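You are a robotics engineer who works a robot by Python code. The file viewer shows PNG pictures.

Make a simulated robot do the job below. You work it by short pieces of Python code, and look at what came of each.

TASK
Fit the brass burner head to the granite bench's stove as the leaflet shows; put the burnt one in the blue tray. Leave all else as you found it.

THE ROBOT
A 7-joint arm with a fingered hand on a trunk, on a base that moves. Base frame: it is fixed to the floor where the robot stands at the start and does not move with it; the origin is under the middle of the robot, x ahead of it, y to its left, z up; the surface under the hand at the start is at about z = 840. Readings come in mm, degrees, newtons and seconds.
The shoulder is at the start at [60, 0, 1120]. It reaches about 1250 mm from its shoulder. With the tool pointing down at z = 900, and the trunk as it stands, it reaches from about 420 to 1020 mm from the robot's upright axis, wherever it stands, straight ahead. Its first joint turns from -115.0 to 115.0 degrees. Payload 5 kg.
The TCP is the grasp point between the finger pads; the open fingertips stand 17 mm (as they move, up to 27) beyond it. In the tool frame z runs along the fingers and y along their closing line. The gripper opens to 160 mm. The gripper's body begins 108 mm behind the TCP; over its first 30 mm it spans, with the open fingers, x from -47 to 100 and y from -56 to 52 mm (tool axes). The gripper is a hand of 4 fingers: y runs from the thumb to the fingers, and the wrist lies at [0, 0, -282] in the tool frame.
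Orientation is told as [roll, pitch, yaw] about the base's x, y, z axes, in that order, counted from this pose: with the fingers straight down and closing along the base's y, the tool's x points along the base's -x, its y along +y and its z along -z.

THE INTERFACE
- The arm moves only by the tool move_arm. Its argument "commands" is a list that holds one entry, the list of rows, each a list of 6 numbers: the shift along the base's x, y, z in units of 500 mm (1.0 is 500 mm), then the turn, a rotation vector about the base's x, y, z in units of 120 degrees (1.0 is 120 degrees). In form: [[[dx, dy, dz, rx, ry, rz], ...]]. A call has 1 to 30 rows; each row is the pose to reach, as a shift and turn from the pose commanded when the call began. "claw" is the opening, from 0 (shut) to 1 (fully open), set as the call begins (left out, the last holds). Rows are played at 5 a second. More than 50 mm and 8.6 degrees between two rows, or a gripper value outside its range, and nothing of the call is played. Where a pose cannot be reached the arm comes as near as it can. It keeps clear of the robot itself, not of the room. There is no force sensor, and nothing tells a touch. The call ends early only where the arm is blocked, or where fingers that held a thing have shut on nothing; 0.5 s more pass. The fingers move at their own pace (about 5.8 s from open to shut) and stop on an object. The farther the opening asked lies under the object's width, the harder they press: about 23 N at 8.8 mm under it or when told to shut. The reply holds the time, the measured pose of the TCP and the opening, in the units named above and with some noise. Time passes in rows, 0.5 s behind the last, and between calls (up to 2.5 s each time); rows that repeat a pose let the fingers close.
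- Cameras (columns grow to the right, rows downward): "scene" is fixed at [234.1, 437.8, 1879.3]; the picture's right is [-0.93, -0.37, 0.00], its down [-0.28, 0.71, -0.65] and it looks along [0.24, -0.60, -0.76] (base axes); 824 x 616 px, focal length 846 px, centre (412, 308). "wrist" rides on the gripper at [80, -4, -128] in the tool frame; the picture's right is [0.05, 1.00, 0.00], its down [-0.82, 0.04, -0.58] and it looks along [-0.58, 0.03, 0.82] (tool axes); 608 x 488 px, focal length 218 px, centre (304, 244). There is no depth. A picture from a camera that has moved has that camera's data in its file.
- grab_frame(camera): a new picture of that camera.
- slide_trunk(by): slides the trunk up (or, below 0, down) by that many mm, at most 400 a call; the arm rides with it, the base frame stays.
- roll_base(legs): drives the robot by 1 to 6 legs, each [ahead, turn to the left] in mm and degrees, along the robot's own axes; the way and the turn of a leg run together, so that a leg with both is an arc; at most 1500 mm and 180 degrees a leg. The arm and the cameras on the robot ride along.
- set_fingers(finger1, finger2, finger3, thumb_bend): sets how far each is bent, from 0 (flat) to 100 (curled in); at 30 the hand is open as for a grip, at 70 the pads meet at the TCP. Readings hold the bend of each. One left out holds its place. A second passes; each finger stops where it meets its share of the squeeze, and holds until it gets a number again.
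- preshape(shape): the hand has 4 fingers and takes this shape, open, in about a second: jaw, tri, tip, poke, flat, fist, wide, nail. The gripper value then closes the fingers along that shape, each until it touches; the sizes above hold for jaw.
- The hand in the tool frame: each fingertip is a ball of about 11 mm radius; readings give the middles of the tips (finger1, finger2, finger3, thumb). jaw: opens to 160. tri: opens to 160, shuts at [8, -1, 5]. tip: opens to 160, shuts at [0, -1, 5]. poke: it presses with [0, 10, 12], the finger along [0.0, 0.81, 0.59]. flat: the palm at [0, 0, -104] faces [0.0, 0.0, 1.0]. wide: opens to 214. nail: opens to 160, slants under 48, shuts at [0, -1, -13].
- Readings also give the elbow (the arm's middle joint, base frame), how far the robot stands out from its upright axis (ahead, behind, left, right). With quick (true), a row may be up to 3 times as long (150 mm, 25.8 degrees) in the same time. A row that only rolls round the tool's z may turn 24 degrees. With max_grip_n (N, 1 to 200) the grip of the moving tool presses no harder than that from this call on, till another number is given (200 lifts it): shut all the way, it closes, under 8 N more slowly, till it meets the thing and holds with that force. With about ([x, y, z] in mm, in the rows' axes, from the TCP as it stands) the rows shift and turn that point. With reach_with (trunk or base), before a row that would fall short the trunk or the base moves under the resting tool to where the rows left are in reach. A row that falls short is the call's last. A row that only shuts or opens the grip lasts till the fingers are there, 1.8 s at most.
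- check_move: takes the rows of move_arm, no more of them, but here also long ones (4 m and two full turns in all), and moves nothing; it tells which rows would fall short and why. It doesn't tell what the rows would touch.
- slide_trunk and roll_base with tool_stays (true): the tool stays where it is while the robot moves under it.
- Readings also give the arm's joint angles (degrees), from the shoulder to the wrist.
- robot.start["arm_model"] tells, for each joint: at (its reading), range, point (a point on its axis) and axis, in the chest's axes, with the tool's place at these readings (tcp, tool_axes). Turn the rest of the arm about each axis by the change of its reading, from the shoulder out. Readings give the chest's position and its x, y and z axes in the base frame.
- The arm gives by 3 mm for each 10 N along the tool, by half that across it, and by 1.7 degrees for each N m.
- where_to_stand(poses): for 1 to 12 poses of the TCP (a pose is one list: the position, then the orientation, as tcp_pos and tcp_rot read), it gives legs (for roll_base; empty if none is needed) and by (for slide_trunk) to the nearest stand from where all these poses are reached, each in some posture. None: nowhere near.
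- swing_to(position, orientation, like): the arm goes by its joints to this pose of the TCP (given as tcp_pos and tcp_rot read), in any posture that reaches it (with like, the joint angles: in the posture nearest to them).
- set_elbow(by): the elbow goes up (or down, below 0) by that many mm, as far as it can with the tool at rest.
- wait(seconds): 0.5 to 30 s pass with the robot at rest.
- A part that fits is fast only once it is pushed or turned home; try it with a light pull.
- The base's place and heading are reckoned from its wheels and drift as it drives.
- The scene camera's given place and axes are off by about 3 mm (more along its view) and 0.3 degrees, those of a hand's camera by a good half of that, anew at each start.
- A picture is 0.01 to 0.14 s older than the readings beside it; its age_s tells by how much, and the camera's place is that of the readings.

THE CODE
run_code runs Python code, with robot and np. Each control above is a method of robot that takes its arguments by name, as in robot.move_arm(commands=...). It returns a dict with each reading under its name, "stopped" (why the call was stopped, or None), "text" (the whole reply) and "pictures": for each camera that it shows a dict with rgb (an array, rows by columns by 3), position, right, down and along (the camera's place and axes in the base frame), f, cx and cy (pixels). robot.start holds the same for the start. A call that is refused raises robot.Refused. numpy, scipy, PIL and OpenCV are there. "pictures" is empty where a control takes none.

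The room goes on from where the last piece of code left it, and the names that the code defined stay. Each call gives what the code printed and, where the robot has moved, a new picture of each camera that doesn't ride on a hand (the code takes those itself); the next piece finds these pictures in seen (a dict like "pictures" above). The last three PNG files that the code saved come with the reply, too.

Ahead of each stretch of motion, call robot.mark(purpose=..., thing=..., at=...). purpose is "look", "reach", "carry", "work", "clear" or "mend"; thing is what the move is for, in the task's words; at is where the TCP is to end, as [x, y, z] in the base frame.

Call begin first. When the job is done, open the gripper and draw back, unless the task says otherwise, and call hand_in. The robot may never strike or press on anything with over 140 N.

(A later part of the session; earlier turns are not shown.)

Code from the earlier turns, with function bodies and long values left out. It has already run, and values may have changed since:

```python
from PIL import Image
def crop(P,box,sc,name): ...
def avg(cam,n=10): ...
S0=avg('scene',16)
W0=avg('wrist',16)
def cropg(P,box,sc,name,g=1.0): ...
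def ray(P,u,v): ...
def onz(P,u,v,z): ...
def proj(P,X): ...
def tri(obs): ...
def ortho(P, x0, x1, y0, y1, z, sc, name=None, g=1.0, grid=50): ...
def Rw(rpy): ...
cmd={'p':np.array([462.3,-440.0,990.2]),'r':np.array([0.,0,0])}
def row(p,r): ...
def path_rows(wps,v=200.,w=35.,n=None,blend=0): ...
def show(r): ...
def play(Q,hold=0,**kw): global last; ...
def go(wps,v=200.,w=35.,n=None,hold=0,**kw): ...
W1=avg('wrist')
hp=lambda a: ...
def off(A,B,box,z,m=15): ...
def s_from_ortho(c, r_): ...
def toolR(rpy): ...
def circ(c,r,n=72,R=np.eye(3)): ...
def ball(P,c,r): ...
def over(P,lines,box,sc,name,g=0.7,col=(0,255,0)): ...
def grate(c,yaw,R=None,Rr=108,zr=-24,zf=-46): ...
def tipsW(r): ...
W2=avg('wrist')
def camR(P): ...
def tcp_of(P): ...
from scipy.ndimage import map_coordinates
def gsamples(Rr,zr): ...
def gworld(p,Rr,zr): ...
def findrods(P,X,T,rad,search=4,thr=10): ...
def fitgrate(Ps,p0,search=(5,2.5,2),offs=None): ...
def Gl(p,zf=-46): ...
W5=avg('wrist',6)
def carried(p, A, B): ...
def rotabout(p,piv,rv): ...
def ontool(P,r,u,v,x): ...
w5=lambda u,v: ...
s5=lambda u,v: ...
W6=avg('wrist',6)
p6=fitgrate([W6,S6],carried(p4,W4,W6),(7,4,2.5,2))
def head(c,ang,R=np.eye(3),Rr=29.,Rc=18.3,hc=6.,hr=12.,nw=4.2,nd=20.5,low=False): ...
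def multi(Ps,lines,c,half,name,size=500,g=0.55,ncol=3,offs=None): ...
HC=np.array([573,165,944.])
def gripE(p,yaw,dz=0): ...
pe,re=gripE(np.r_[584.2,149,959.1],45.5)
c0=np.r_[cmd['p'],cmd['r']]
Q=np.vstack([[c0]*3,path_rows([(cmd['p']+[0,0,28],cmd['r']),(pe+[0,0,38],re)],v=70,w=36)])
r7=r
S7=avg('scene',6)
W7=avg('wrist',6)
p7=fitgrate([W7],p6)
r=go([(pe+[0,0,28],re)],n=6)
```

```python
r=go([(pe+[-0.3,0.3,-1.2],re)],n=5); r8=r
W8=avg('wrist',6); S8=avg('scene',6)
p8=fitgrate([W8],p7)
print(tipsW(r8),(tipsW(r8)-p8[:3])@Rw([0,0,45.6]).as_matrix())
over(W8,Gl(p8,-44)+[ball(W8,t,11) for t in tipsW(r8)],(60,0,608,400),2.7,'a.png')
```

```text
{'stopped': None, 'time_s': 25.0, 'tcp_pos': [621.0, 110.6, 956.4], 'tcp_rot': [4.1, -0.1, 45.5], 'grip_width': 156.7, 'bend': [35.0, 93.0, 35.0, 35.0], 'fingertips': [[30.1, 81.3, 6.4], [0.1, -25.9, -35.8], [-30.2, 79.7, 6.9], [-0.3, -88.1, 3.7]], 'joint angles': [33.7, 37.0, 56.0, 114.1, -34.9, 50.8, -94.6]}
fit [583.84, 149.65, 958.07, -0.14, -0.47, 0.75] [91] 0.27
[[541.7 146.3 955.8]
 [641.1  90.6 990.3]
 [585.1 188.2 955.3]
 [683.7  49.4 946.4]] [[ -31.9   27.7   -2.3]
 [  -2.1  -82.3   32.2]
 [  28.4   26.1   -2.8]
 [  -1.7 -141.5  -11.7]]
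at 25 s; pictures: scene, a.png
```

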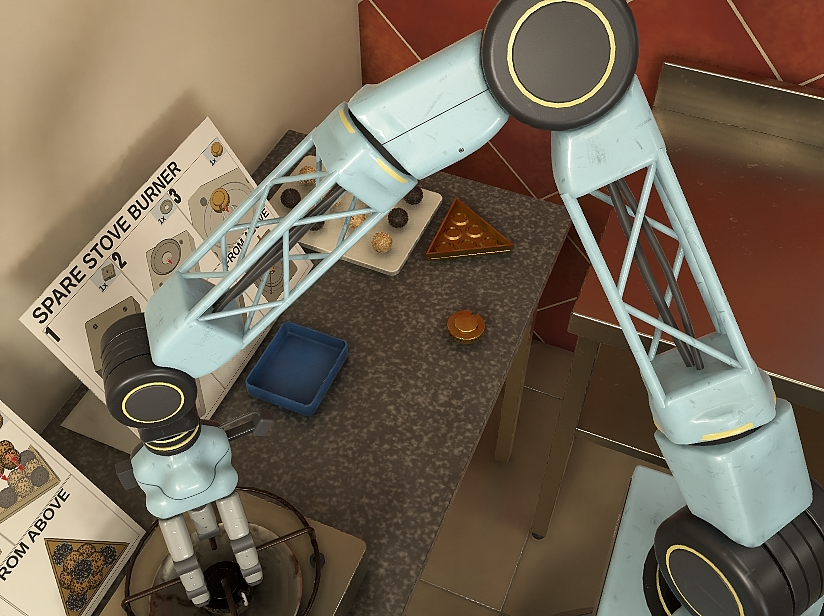

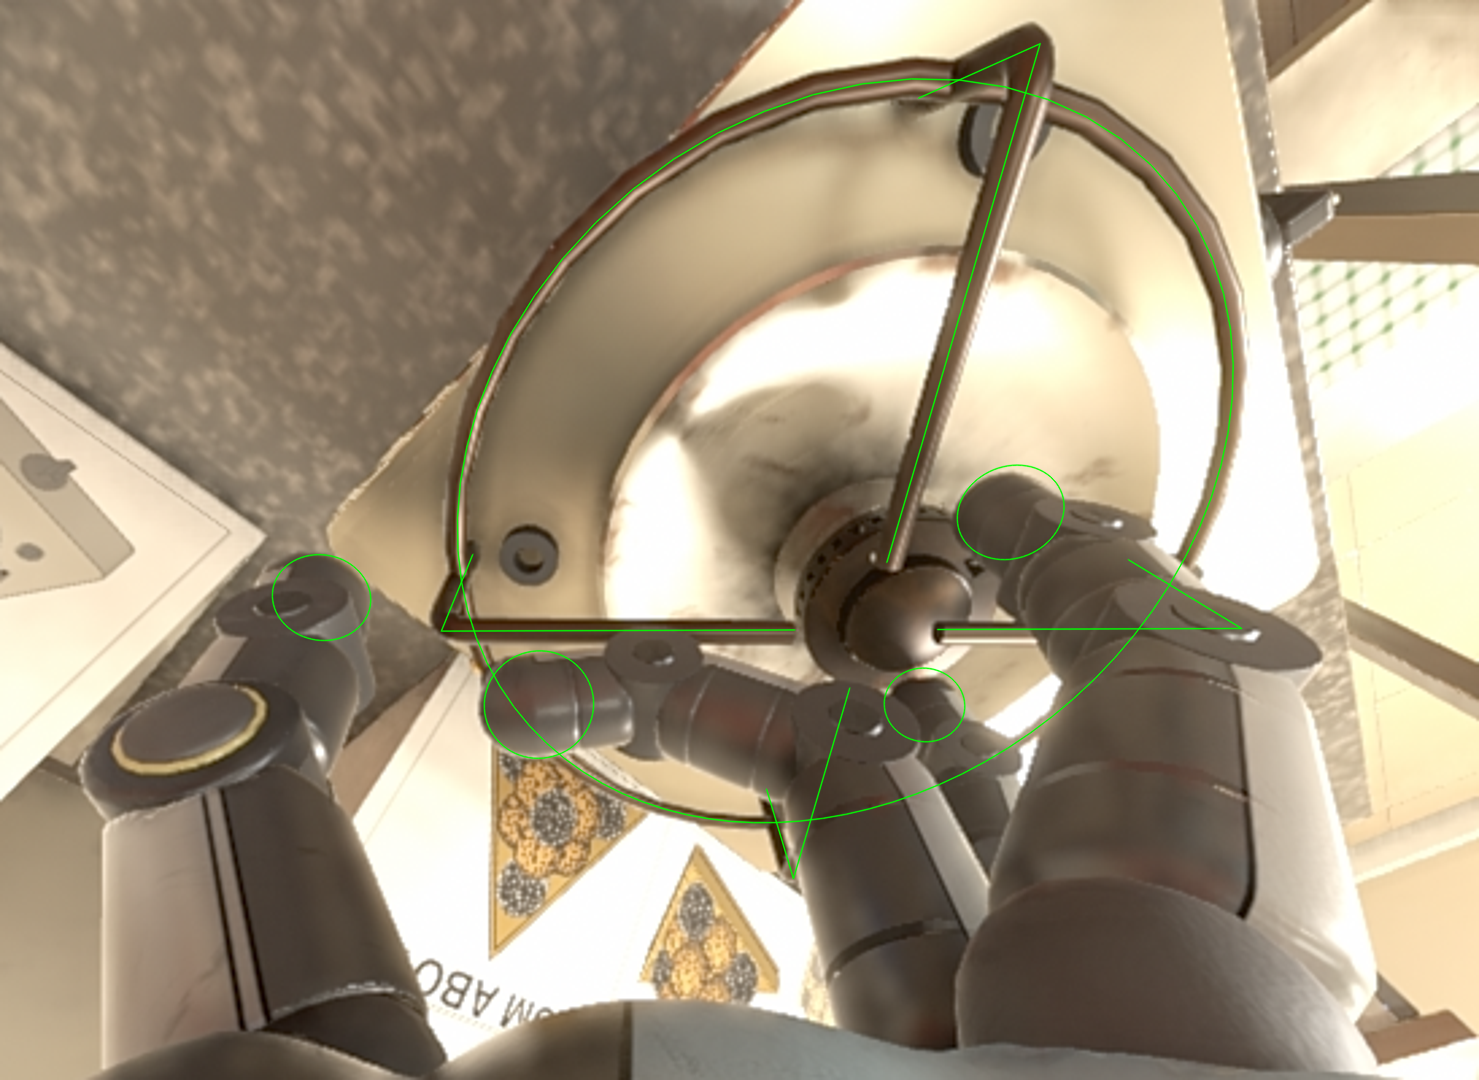

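```python
r=robot.set_fingers(finger1=48,finger3=48,thumb_bend=52); show(r); r9=r
W9=avg('wrist',6); S9=avg('scene',6)
p9=fitgrate([W9],p8)
print(tipsW(r9),(tipsW(r9)-p9[:3])@Rw([0,0,45.6]).as_matrix())
over(W9,Gl(p9,-44)+[ball(W9,t,11) for t in tipsW(r9)],(60,0,608,400),2.7,'a.png')
```

```text
{'stopped': None, 'time_s': 26.3, 'tcp_pos': [622.4, 110.4, 956.4], 'tcp_rot': [4.0, -0.1, 45.4], 'grip_width': 122.6, 'bend': [40.0, 100.0, 40.0, 48.0], 'fingertips': [[29.4, 71.5, 7.5], [0.4, -25.6, -52.7], [-30.5, 71.0, 8.2], [-0.5, -63.4, 6.1]], 'joint angles': [33.6, 37.0, 55.9, 114.1, -35.0, 50.7, -94.5]}
fit [581.98, 151.83, 957.95, -0.31, -0.38, 0.76] [93] 0.31
[[ 550.6  139.9  953.9]
 [ 642.9   89.5 1007.2]
 [ 593.   182.3  953.2]
 [ 667.5   66.7  945.9]] [[ -30.5   14.1   -4.1]
 [  -1.9  -87.1   49.2]
 [  29.4   13.4   -4.7]
 [  -1.  -120.7  -12.1]]
at 26 s; pictures: scene, a.png
```

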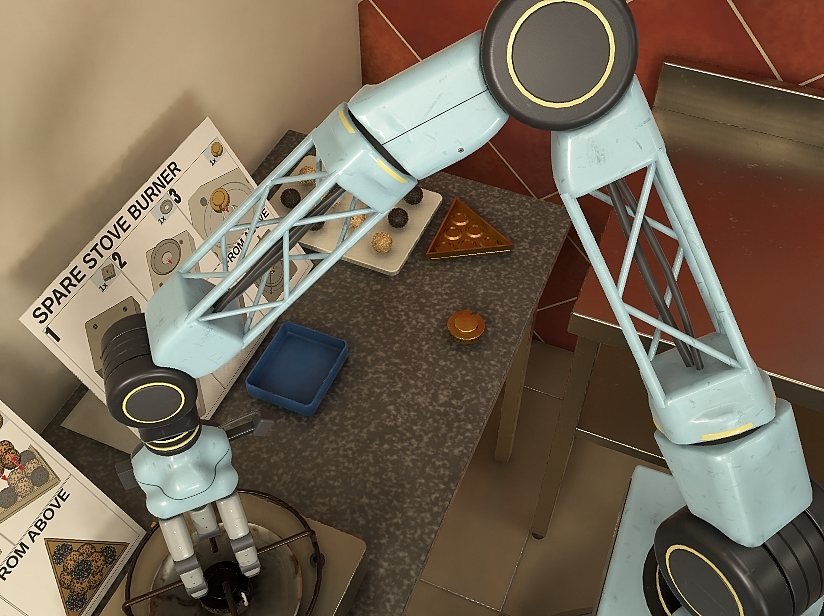

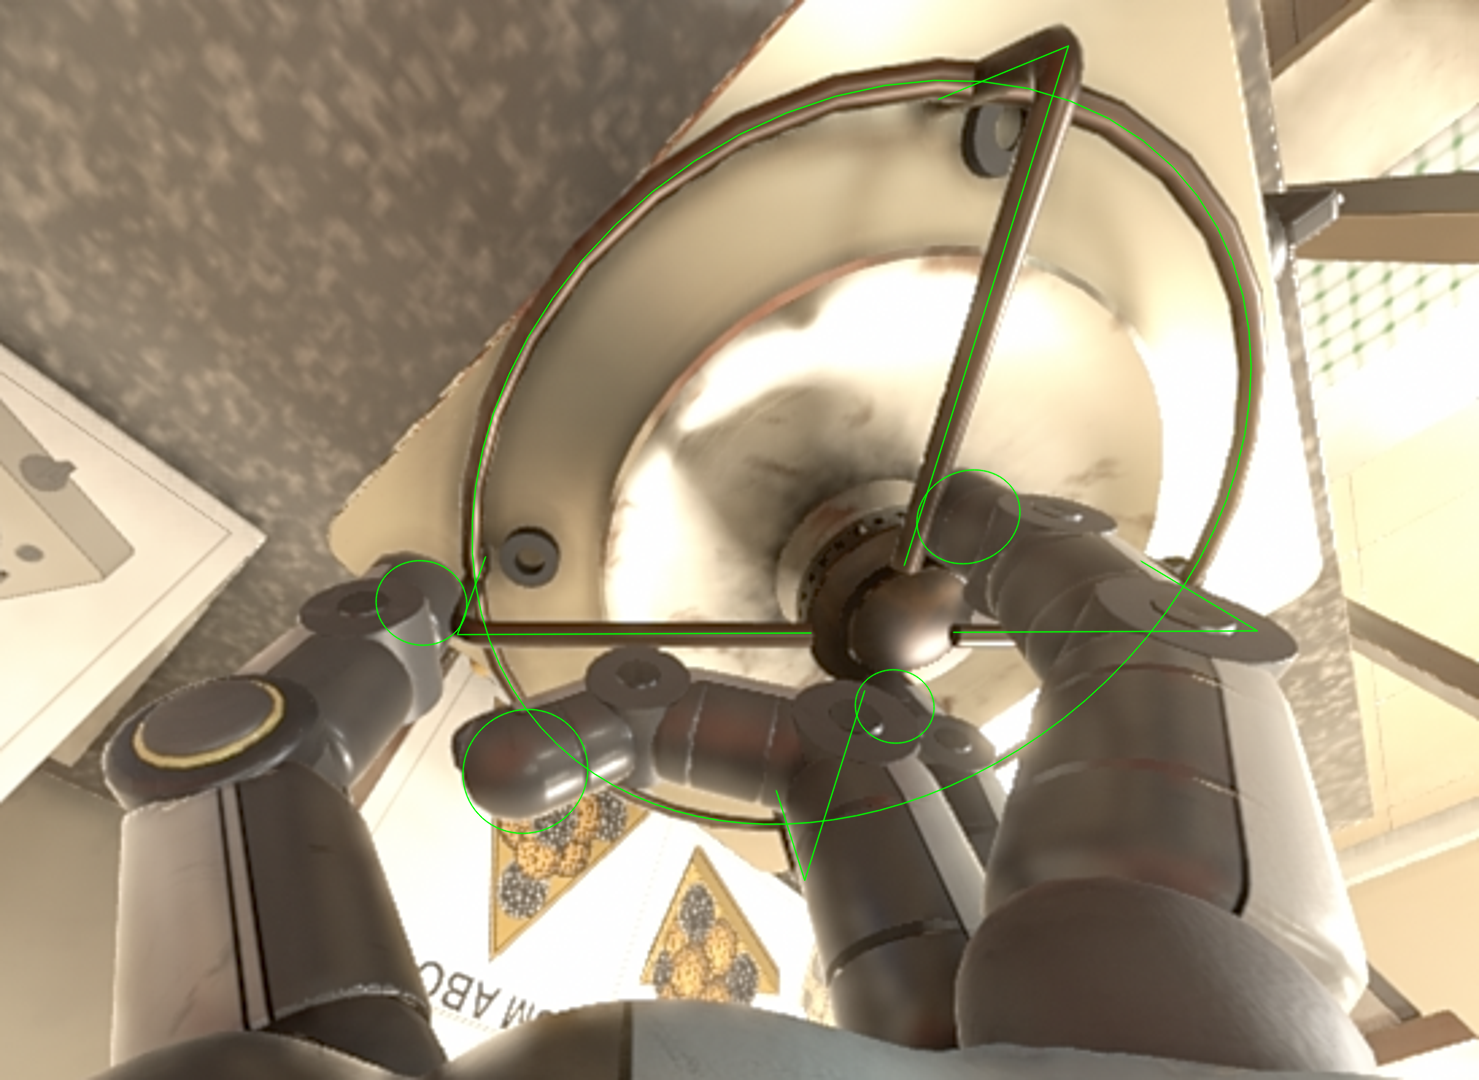

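```python
robot.mark(purpose='carry',thing='pan support, to the free bench beside the stove',at=[540,-150,882])
r=go([(cmd['p']+[0,0,20],re)],n=5); r10=r
W10=avg('wrist',6); S10=avg('scene',6)
e=carried(p9,W9,W10); print(e)
p10=fitgrate([W10],e,(7,4,2.5,2)); fitgrate([W10,S10],p10)
print((tipsW(r10)-p10[:3])@Rw([0,0,45.6]).as_matrix())
over(W10,Gl(p10,-44),(60,0,608,400),2.7,'a.png')
```

```text
{'stopped': None, 'time_s': 27.7, 'tcp_pos': [622.7, 112.0, 977.4], 'tcp_rot': [3.7, 0.0, 45.4], 'grip_width': 122.6, 'bend': [38.0, 100.0, 38.0, 48.0], 'fingertips': [[29.9, 75.5, 6.1], [0.4, -25.6, -52.7], [-29.7, 74.3, 7.7], [0.5, -59.3, 5.1]], 'joint angles': [34.5, 35.4, 57.4, 113.5, -33.4, 52.5, -95.4]}
[582.4 153.5 979.9  -0.6  -0.7   0.7]
fit [578.71, 157.12, 980.71, -1.4, -1.13, 0.73] [90] 0.22
fit [578.04, 157.25, 980.38, -1.34, -1.4, 0.85] [91, 84] 0.32
[[ -31.1   12.8   -4.5]
 [  -2.   -91.9   47.6]
 [  28.5   11.5   -6.2]
 [  -2.2 -121.8  -12.2]]
at 28 s; pictures: scene, a.png
```

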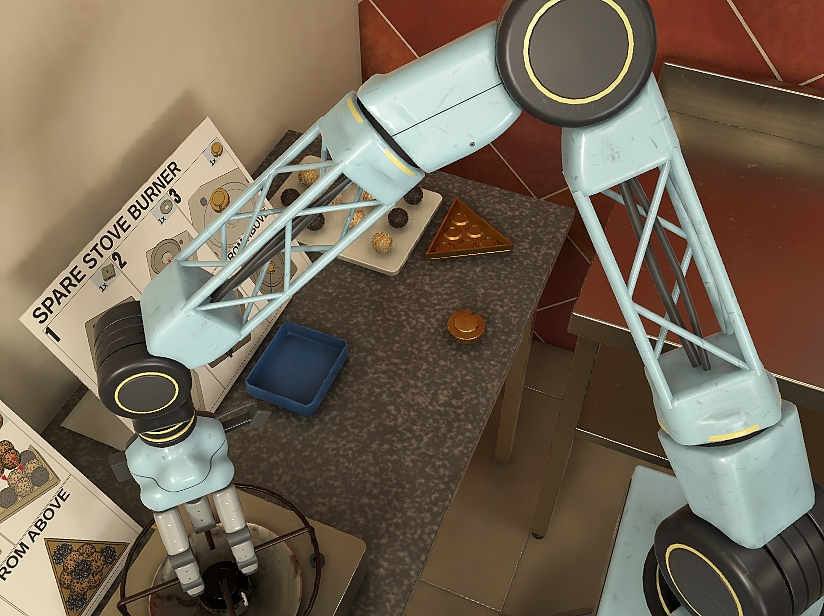

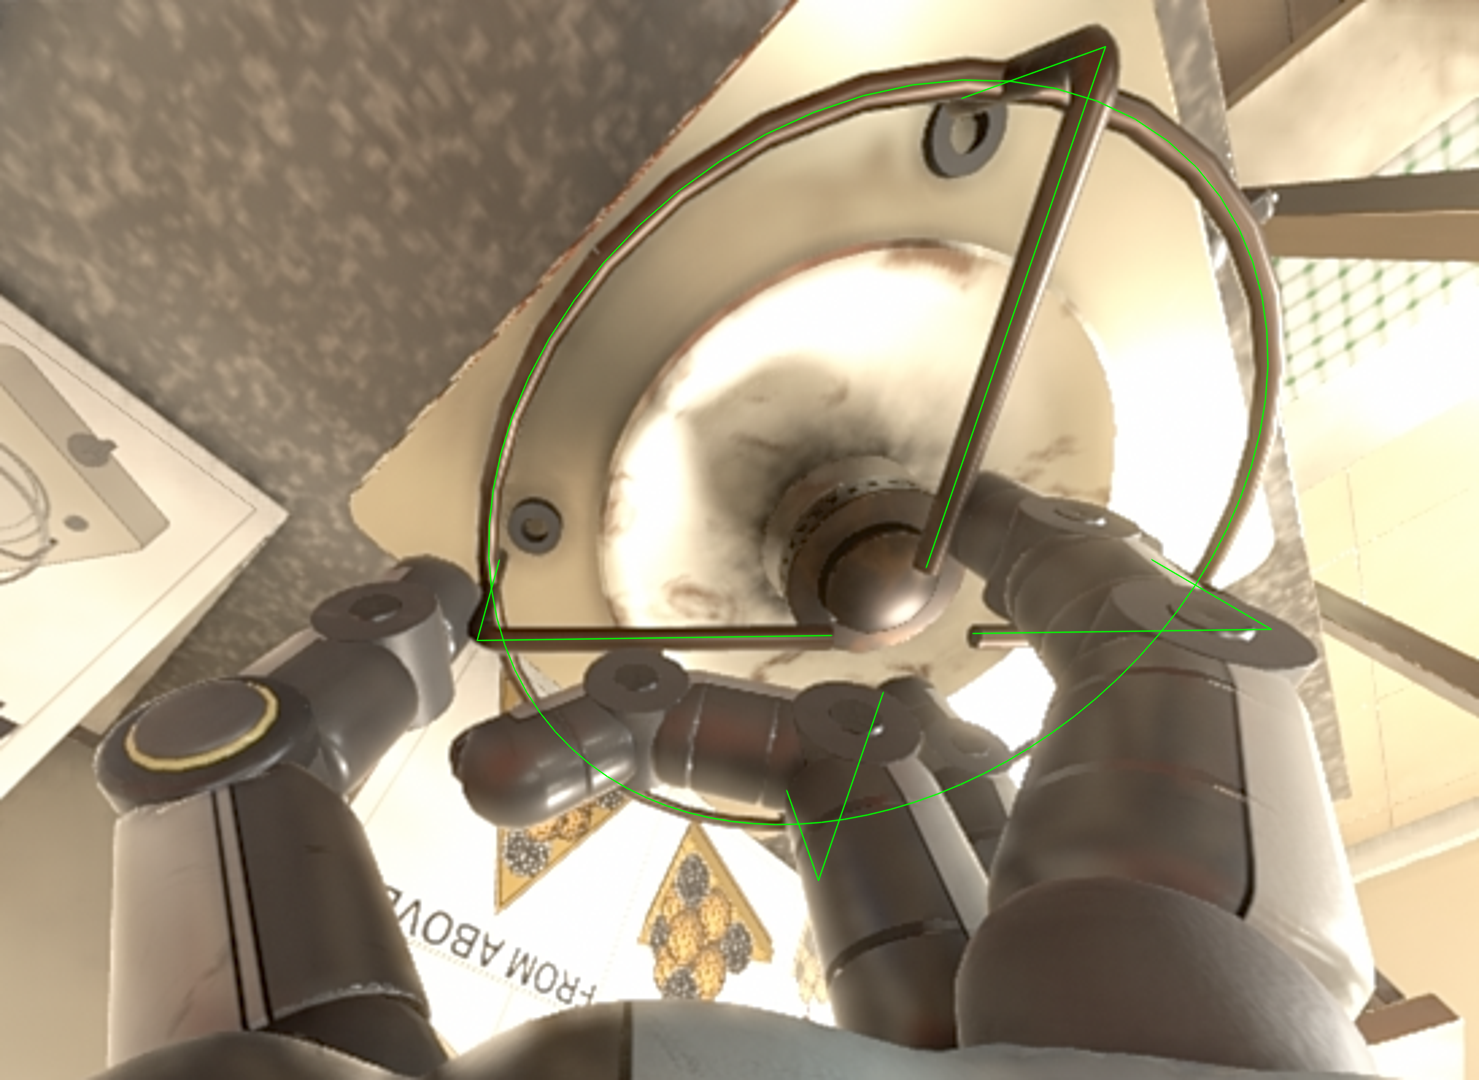

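```python
def tcp_for(pt,pnow,tp=None,tr=None):
    if tp is None: tp,tr=cmd['p'],cmd['r']
    M=Rw(pt[3:6])*Rw(pnow[3:6]).inv()
    return np.array(pt[:3])+M.apply(np.array(tp)-pnow[:3]),(M*Rw(tr)).as_euler('xyz',degrees=True)
pn=np.r_[578.4,157.0,980.0,-1.35,-1.2,0.8]
wps=[tcp_for(np.r_[x],pn) for x in ([575,145,1004,-.6,-.6,.8],[530,20,1008,0,0,0],[492,-82,992,0,0,-1],[490,-90,935,0,0,-1],[490,-90,895,0,0,-1])]
Q=path_rows(wps,v=130)
fin=tcp_for(np.r_[490,-90,883.3,0,0,-1],pn)
Q=Q[:-1]
Q=np.vstack([Q]+[Q[-1]+(np.r_[fin[0],fin[1]]-Q[-1])*s_ for s_ in (.45,.75,.92,1)])
print(Q[-8:],robot.check_move(commands=[[row(q[:3],q[3:]) for q in Q]])['text'])
r=play(Q); r11=r
W11=avg('wrist',6); S11=avg('scene',6)
e=carried(p10,W10,W11); print(e)
p11=fitgrate([W11],e,(7,4,2.5,2)); fitgrate([W11,S11],p11)
print((tipsW(r11)-p11[:3])@Rw([0,0,44]).as_matrix())
over(W11,Gl(p11,-44),(60,0,608,400),2.7,'a.png')
```

```text
[[ 533.4 -133.8  968.6    5.8   -0.1   43.7]
 [ 532.7 -136.7  939.3    5.8   -0.1   43.7]
 [ 532.7 -137.   914.     5.8   -0.1   43.7]
 [ 532.7 -137.   897.6    5.8   -0.1   43.7]
 [ 532.7 -137.   888.6    5.8   -0.1   43.7]
 [ 532.7 -137.   882.7    5.8   -0.1   43.7]
 [ 532.7 -137.   879.3    5.8   -0.1   43.7]
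 [ 532.7 -137.   877.7    5.8   -0.1   43.7]] every row is in reach
fingertips at the last pose, as now bent (base frame): [[459.0, -103.0, 879.0], [554.0, -159.0, 927.0], [503.0, -62.0, 879.0], [573.0, -179.0, 867.0]]
{'stopped': None, 'time_s': 32.2, 'tcp_pos': [533.4, -138.4, 882.0], 'tcp_rot': [5.5, -0.1, 43.6], 'grip_width': 122.2, 'bend': [37.0, 100.0, 37.0, 48.0], 'fingertips': [[29.5, 76.5, 5.8], [0.4, -25.6, -52.7], [-29.1, 75.8, 5.5], [0.6, -58.2, 5.0]], 'joint angles': [60.5, 38.2, 52.1, 125.4, -41.2, 42.0, -113.3]}
[490.2 -91.4 887.   -0.1   0.3  -1.1]
fit [489.6, -90.58, 887.99, -0.31, -0.24, -1.13] [86] 0.24
fit [490.43, -90.76, 888.14, -0.29, 0.09, -1.46] [82, 138] 0.2
[[ -30.7   12.1   -4.5]
 [  -2.4  -95.4   44. ]
 [  27.9   10.9   -4.1]
 [  -2.7 -122.3  -16.5]]
at 32 s; pictures: scene, a.png
```

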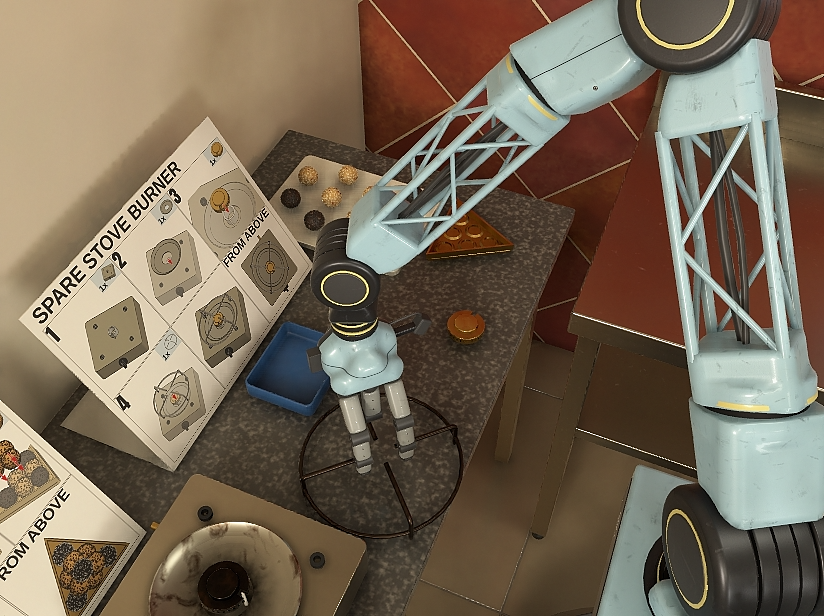

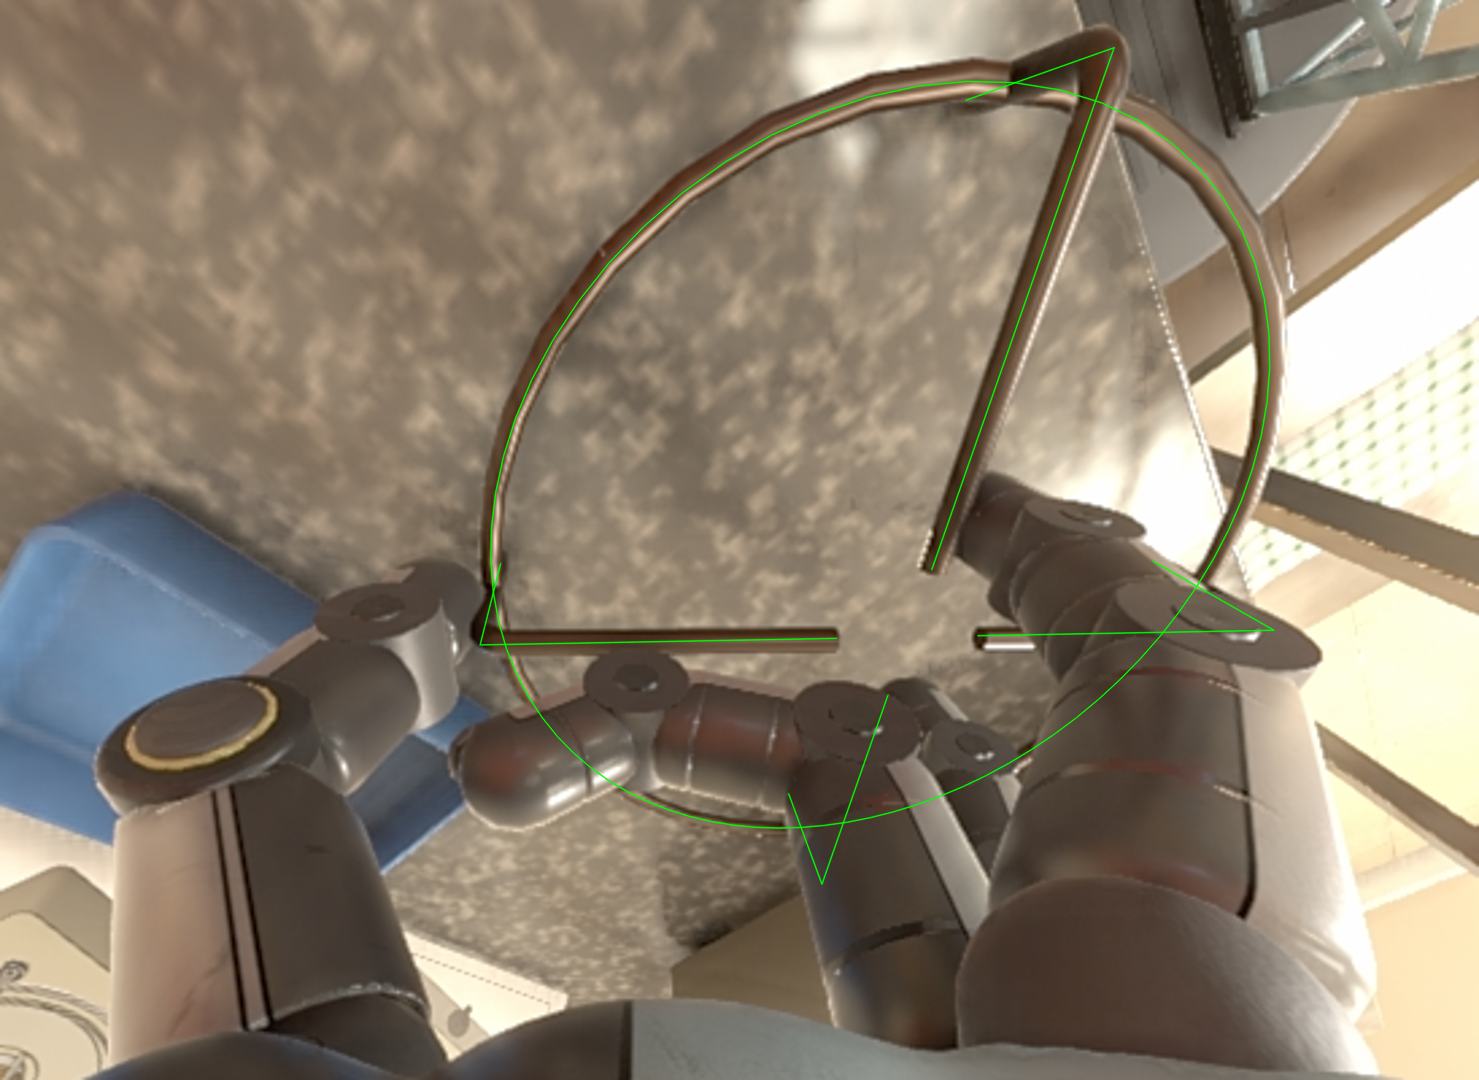

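```python
robot.mark(purpose='clear',thing='pan support',at=[533,-137,925])
r=robot.set_fingers(finger1=32,finger3=32,thumb_bend=42); show(r)
r=go([(cmd['p']+[0,0,50],cmd['r'])],n=4)
robot.mark(purpose='reach',thing='burnt burner head',at=[574,166,942])
RH=np.array([2.,0,-46])
r=go([([542,-90,990],[4,0,25]),([568,110,1005],[2,0,-36]),([574,166,982],RH)],v=130,w=36,claw=0.52); r12=r
W12=avg('wrist',8); S12=avg('scene',8)
over(W12,head(HC,179)+[ball(W12,t,11) for t in tipsW(r12)],(60,0,560,400),3,'a.png')
```

```text
{'stopped': None, 'time_s': 33.5, 'tcp_pos': [532.5, -137.3, 877.0], 'tcp_rot': [5.8, 0.1, 43.6], 'grip_width': 143.5, 'bend': [32.0, 100.0, 32.0, 37.0], 'fingertips': [[29.8, 86.5, 5.6], [0.4, -25.6, -52.7], [-30.3, 86.9, 6.0], [-0.2, -68.2, 3.8]], 'joint angles': [60.0, 38.6, 51.6, 125.3, -41.4, 42.0, -113.1]}
{'stopped': None, 'time_s': 34.8, 'tcp_pos': [534.4, -138.5, 927.2], 'tcp_rot': [5.7, 0.1, 43.6], 'grip_width': 137.6, 'bend': [32.0, 100.0, 32.0, 38.0], 'fingertips': [[29.8, 86.5, 5.6], [0.4, -25.6, -52.7], [-30.3, 86.9, 6.0], [0.0, -61.4, 0.6]], 'joint angles': [64.2, 34.5, 57.0, 124.4, -35.9, 46.4, -117.1]}
{'stopped': None, 'time_s': 38.5, 'tcp_pos': [574.5, 166.0, 982.6], 'tcp_rot': [2.1, 0.0, -45.8], 'grip_width': 82.6, 'bend': [50.0, 49.0, 49.0, 49.0], 'fingertips': [[29.9, 51.5, 6.7], [0.4, 51.8, 6.2], [-30.1, 52.6, 6.0], [0.0, -53.8, 4.3]], 'joint angles': [17.6, 22.6, 41.4, 120.8, -21.1, 41.8, -7.1]}
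at 38 s; pictures: scene, a.png
```

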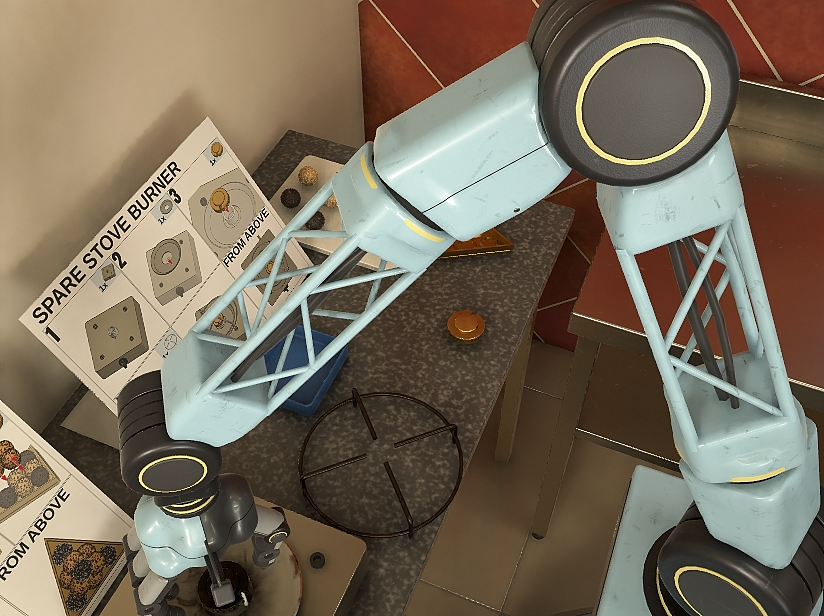

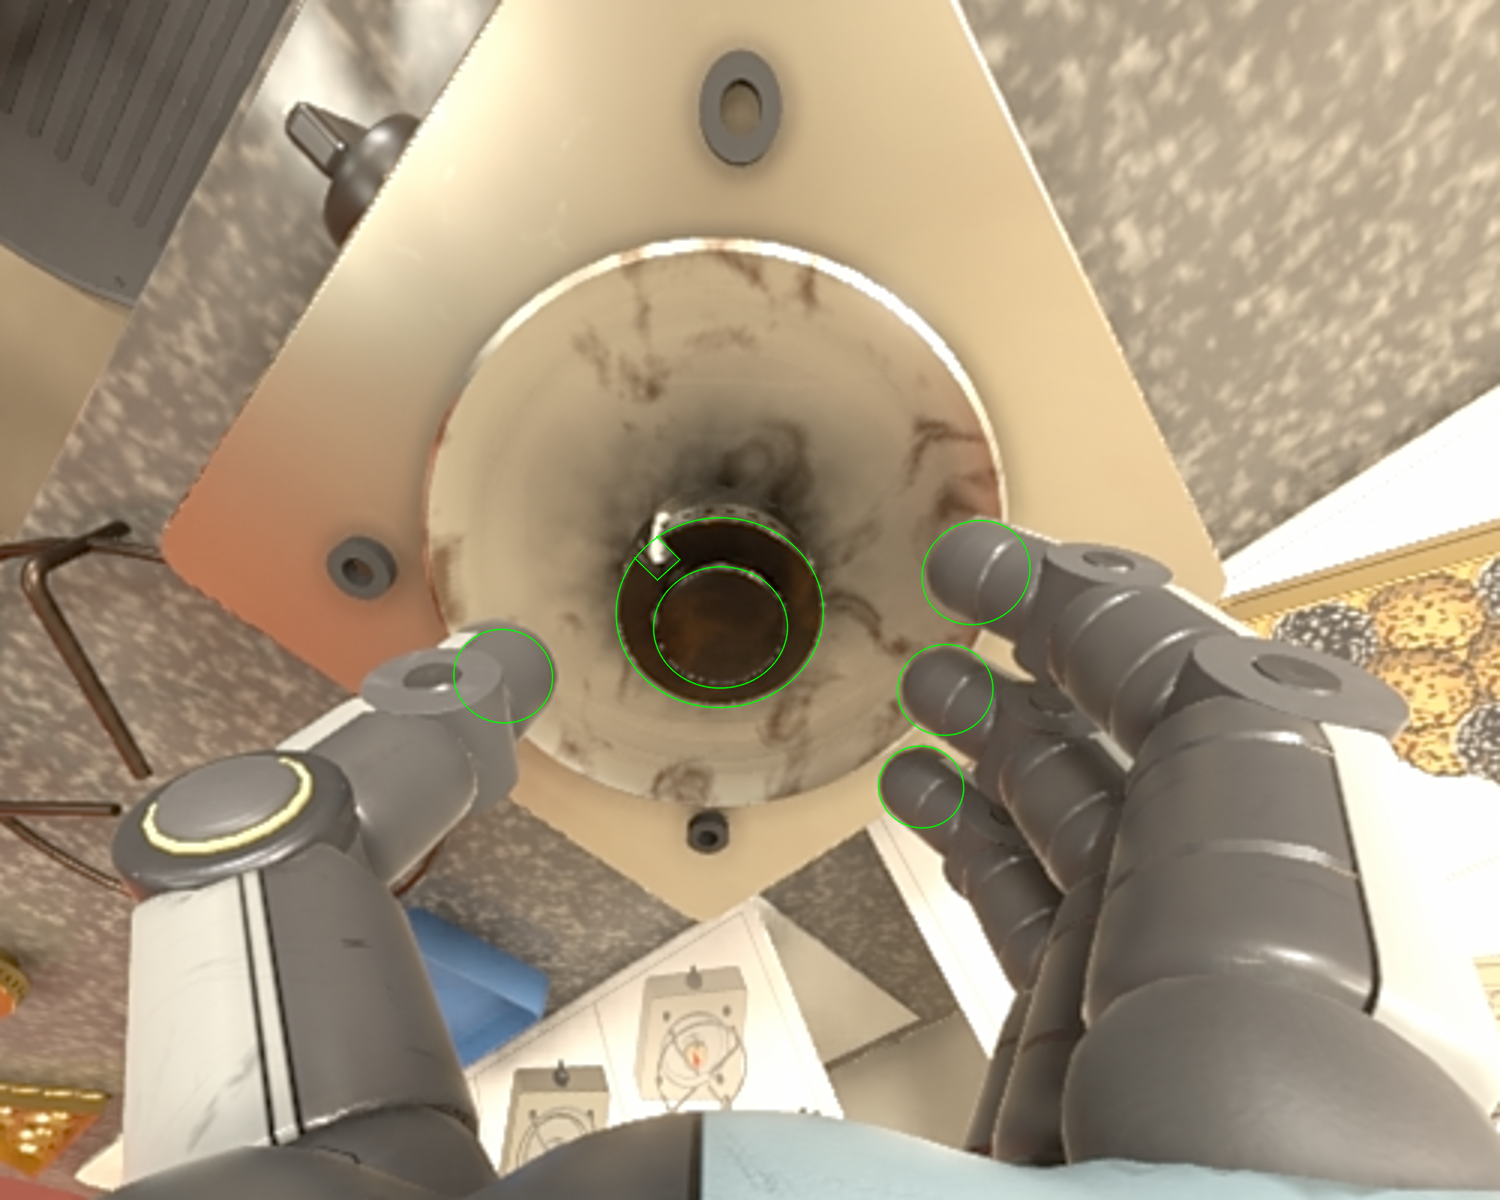

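```python
pB=fitgrate([S12],p11)
def edgepts(P,c,Rr,R=np.eye(3),sign=1,search=3,angs=None,thr=8,ch=None):
    g=P['fl'][...,1] if ch is None else P['fl']@np.array(ch)
    out=[]
    for a in np.radians(np.arange(0,360,5) if angs is None else angs):
        u=R@[np.cos(a),np.sin(a),0]; t=R@[-np.sin(a),np.cos(a),0]; X=c+Rr*u
        uv=proj(P,X); tt=proj(P,X+t)-uv; n=np.array([-tt[1],tt[0]])/np.linalg.norm(tt)
        if n@(proj(P,X+u)-uv)<0: n=-n
        o=np.arange(-search,search+.01,.1); f=lambda q:map_coordinates(g,[uv[1]-.5+n[1]*q,uv[0]-.5+n[0]*q],order=1,mode='nearest')
        e=sign*(f(o+.7)-f(o-.7)); k=e.argmax()
        if e[k]>thr and 0<k<len(o)-1: out.append((a,uv+n*o[k],n))
    return [np.array([o[i] for o in out]) for i in range(3)]
HC=np.array([573.2,165,942.5])
multi([S11,W7,W10,W2,W12,W6],head(HC,179,low=True,Rr=29.2,hc=5.5,hr=11),HC,42,'a.png')
multi([S11,W7,W10,W8,W12,W9],[],HC,42,'b.png')
```

```text
fit [490.63, -90.36, 890.46, 0.05, 0.03, -1.53] [153] 0.1
at 38 s; pictures: a.png, b.png
```

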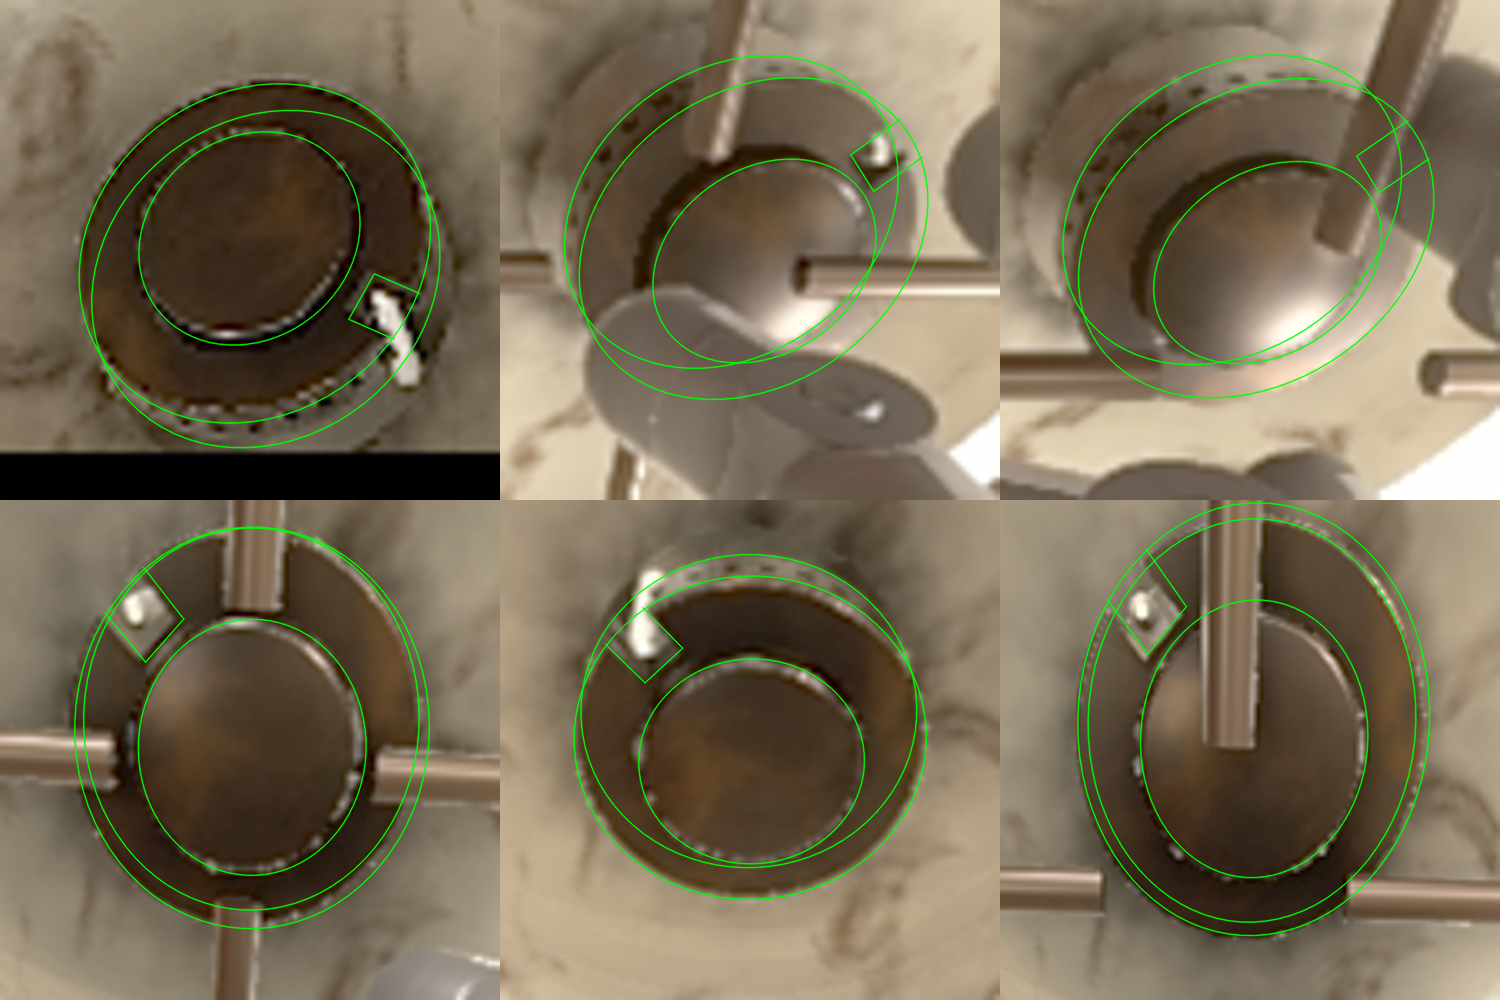

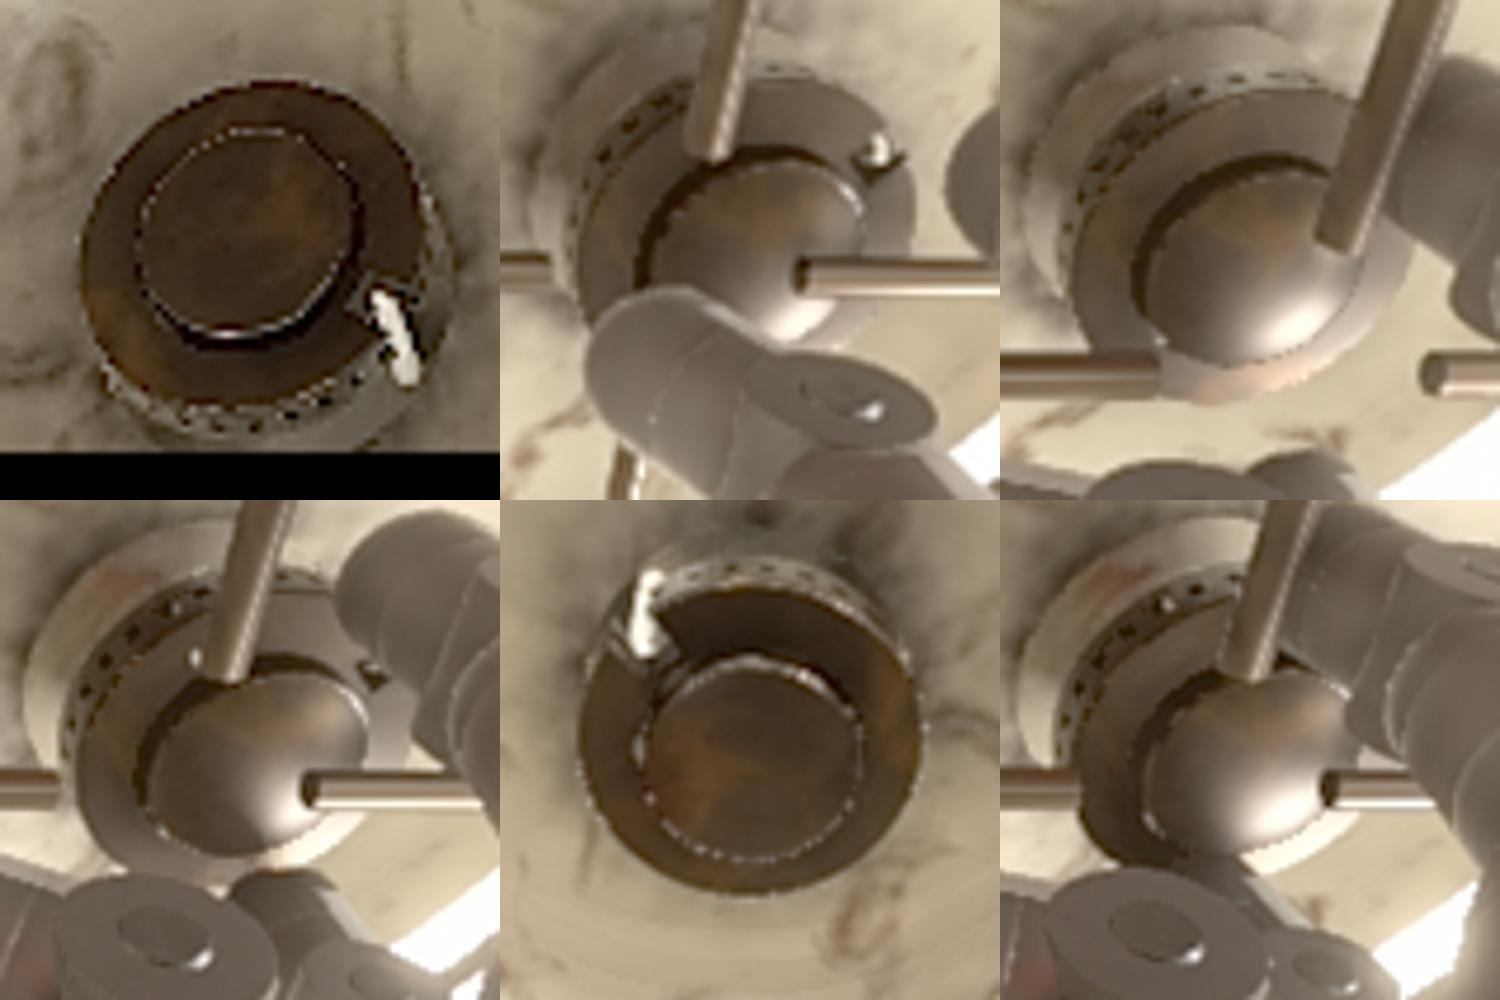

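```python
r=go([([573.7,165.3,942.0],RH)],n=4); r13=r
W13=avg('wrist',6)
r=go([(cmd['p'],cmd['r'])],n=1,claw=0.1,max_grip_n=16); r14=r
W14=avg('wrist',8); S14=avg('scene',6)
hd=lambda c,a,R=np.eye(3),low=False: head(c,a,R,Rr=28.4,Rc=18,hc=5.5,hr=11,low=low)
print(tipsW(r14)-HC)
a=over(W13,hd(HC,179),(210,130,400,290),4.2,None); b=over(W14,hd(HC,179),(210,130,400,290),4.2,None)
Image.fromarray(np.hstack([a,b])).save('a.png')
```

```text
{'stopped': None, 'time_s': 39.8, 'tcp_pos': [573.0, 165.4, 942.6], 'tcp_rot': [2.0, 0.1, -46.0], 'grip_width': 82.6, 'bend': [50.0, 49.0, 49.0, 49.0], 'fingertips': [[29.9, 51.5, 6.7], [0.4, 51.8, 6.2], [-30.1, 52.6, 6.0], [0.0, -53.8, 4.3]], 'joint angles': [14.7, 25.9, 38.1, 122.2, -24.7, 37.6, -4.1]}
{'stopped': None, 'time_s': 41.4, 'tcp_pos': [573.4, 165.2, 942.2], 'tcp_rot': [2.0, 0.1, -46.0], 'grip_width': 44.5, 'bend': [64.0, 56.0, 64.0, 58.0], 'fingertips': [[29.4, 24.0, 5.2], [-0.4, 37.5, 7.0], [-30.0, 23.7, 5.4], [-0.2, -37.3, 4.8]], 'joint angles': [14.7, 25.9, 38.1, 122.3, -24.8, 37.6, -4.0]}
[[ -2.8  38.1  -4.6]
 [ 27.6  26.1  -6. ]
 [ 38.2  -4.8  -4.9]
 [-26.4 -25.7  -6.4]]
at 41 s; pictures: scene, a.png
```

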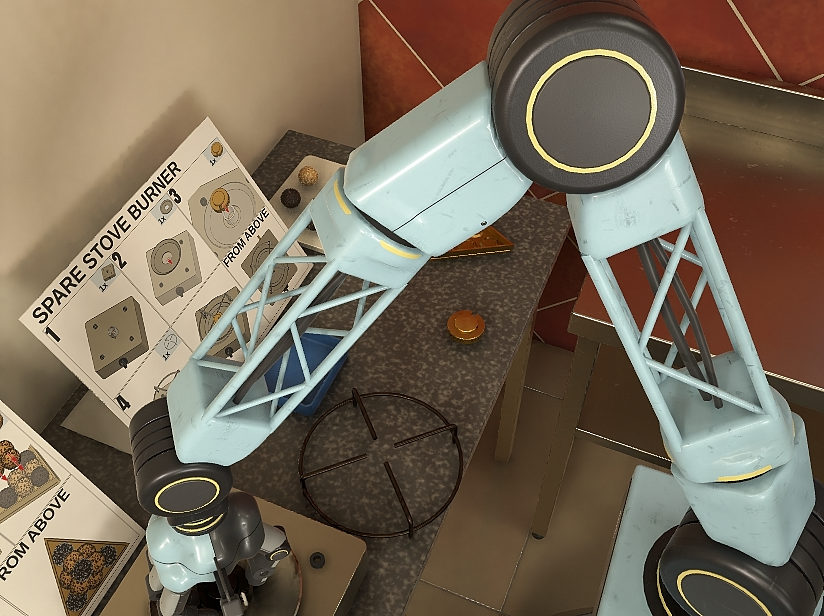

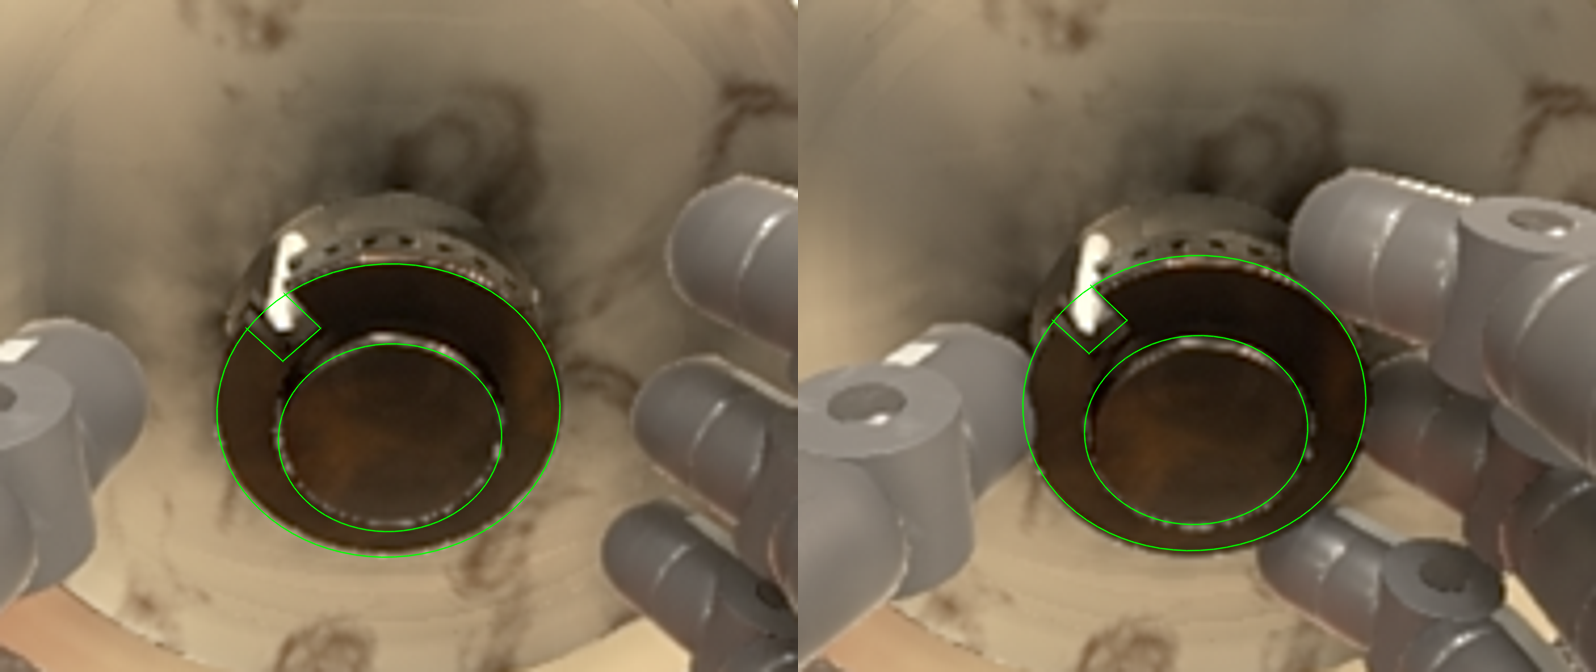

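```python
PH=cmd['p'].copy()
robot.mark(purpose='carry',thing='burnt burner head, to the blue tray',at=[670,-194,867])
r=go([(PH+[0,0,50],RH)],n=6); r15=r
W15=avg('wrist',8); S15=avg('scene',6)
cropg(W15,(170,60,440,300),5,'a.png',0.6)
BC=np.array([461,-357.5,864.5])
multi([S0,W0,W1,W12,W5],hd(BC,262,low=True)+[circ([461,-357.5,840],15)],BC,48,'b.png',g=.8,offs=[[1.3,-.5,0],[-1.2,.4,0],[0,0,0],[0,0,0],[0,0,0]])
def rect(x0,x1,y0,y1,z): return np.array([[x0,y0,z],[x1,y0,z],[x1,y1,z],[x0,y1,z],[x0,y0,z]],float)
multi([S0,W11,W1],[rect(616,725,-257.5,-130.5,868.5),rect(619,722,-254.5,-133.5,843)],[670,-194,850],100,'c.png',g=.8)
```

```text
{'stopped': None, 'time_s': 43.0, 'tcp_pos': [574.7, 166.4, 991.3], 'tcp_rot': [1.9, -0.1, -45.8], 'grip_width': 44.3, 'bend': [64.0, 56.0, 64.0, 58.0], 'fingertips': [[29.4, 24.0, 5.2], [-0.4, 37.5, 7.0], [-30.0, 23.7, 5.4], [-0.2, -37.3, 4.8]], 'joint angles': [17.5, 21.8, 41.2, 120.4, -19.9, 42.7, -8.1]}
at 43 s; pictures: scene, a.png, b.png, c.png
```

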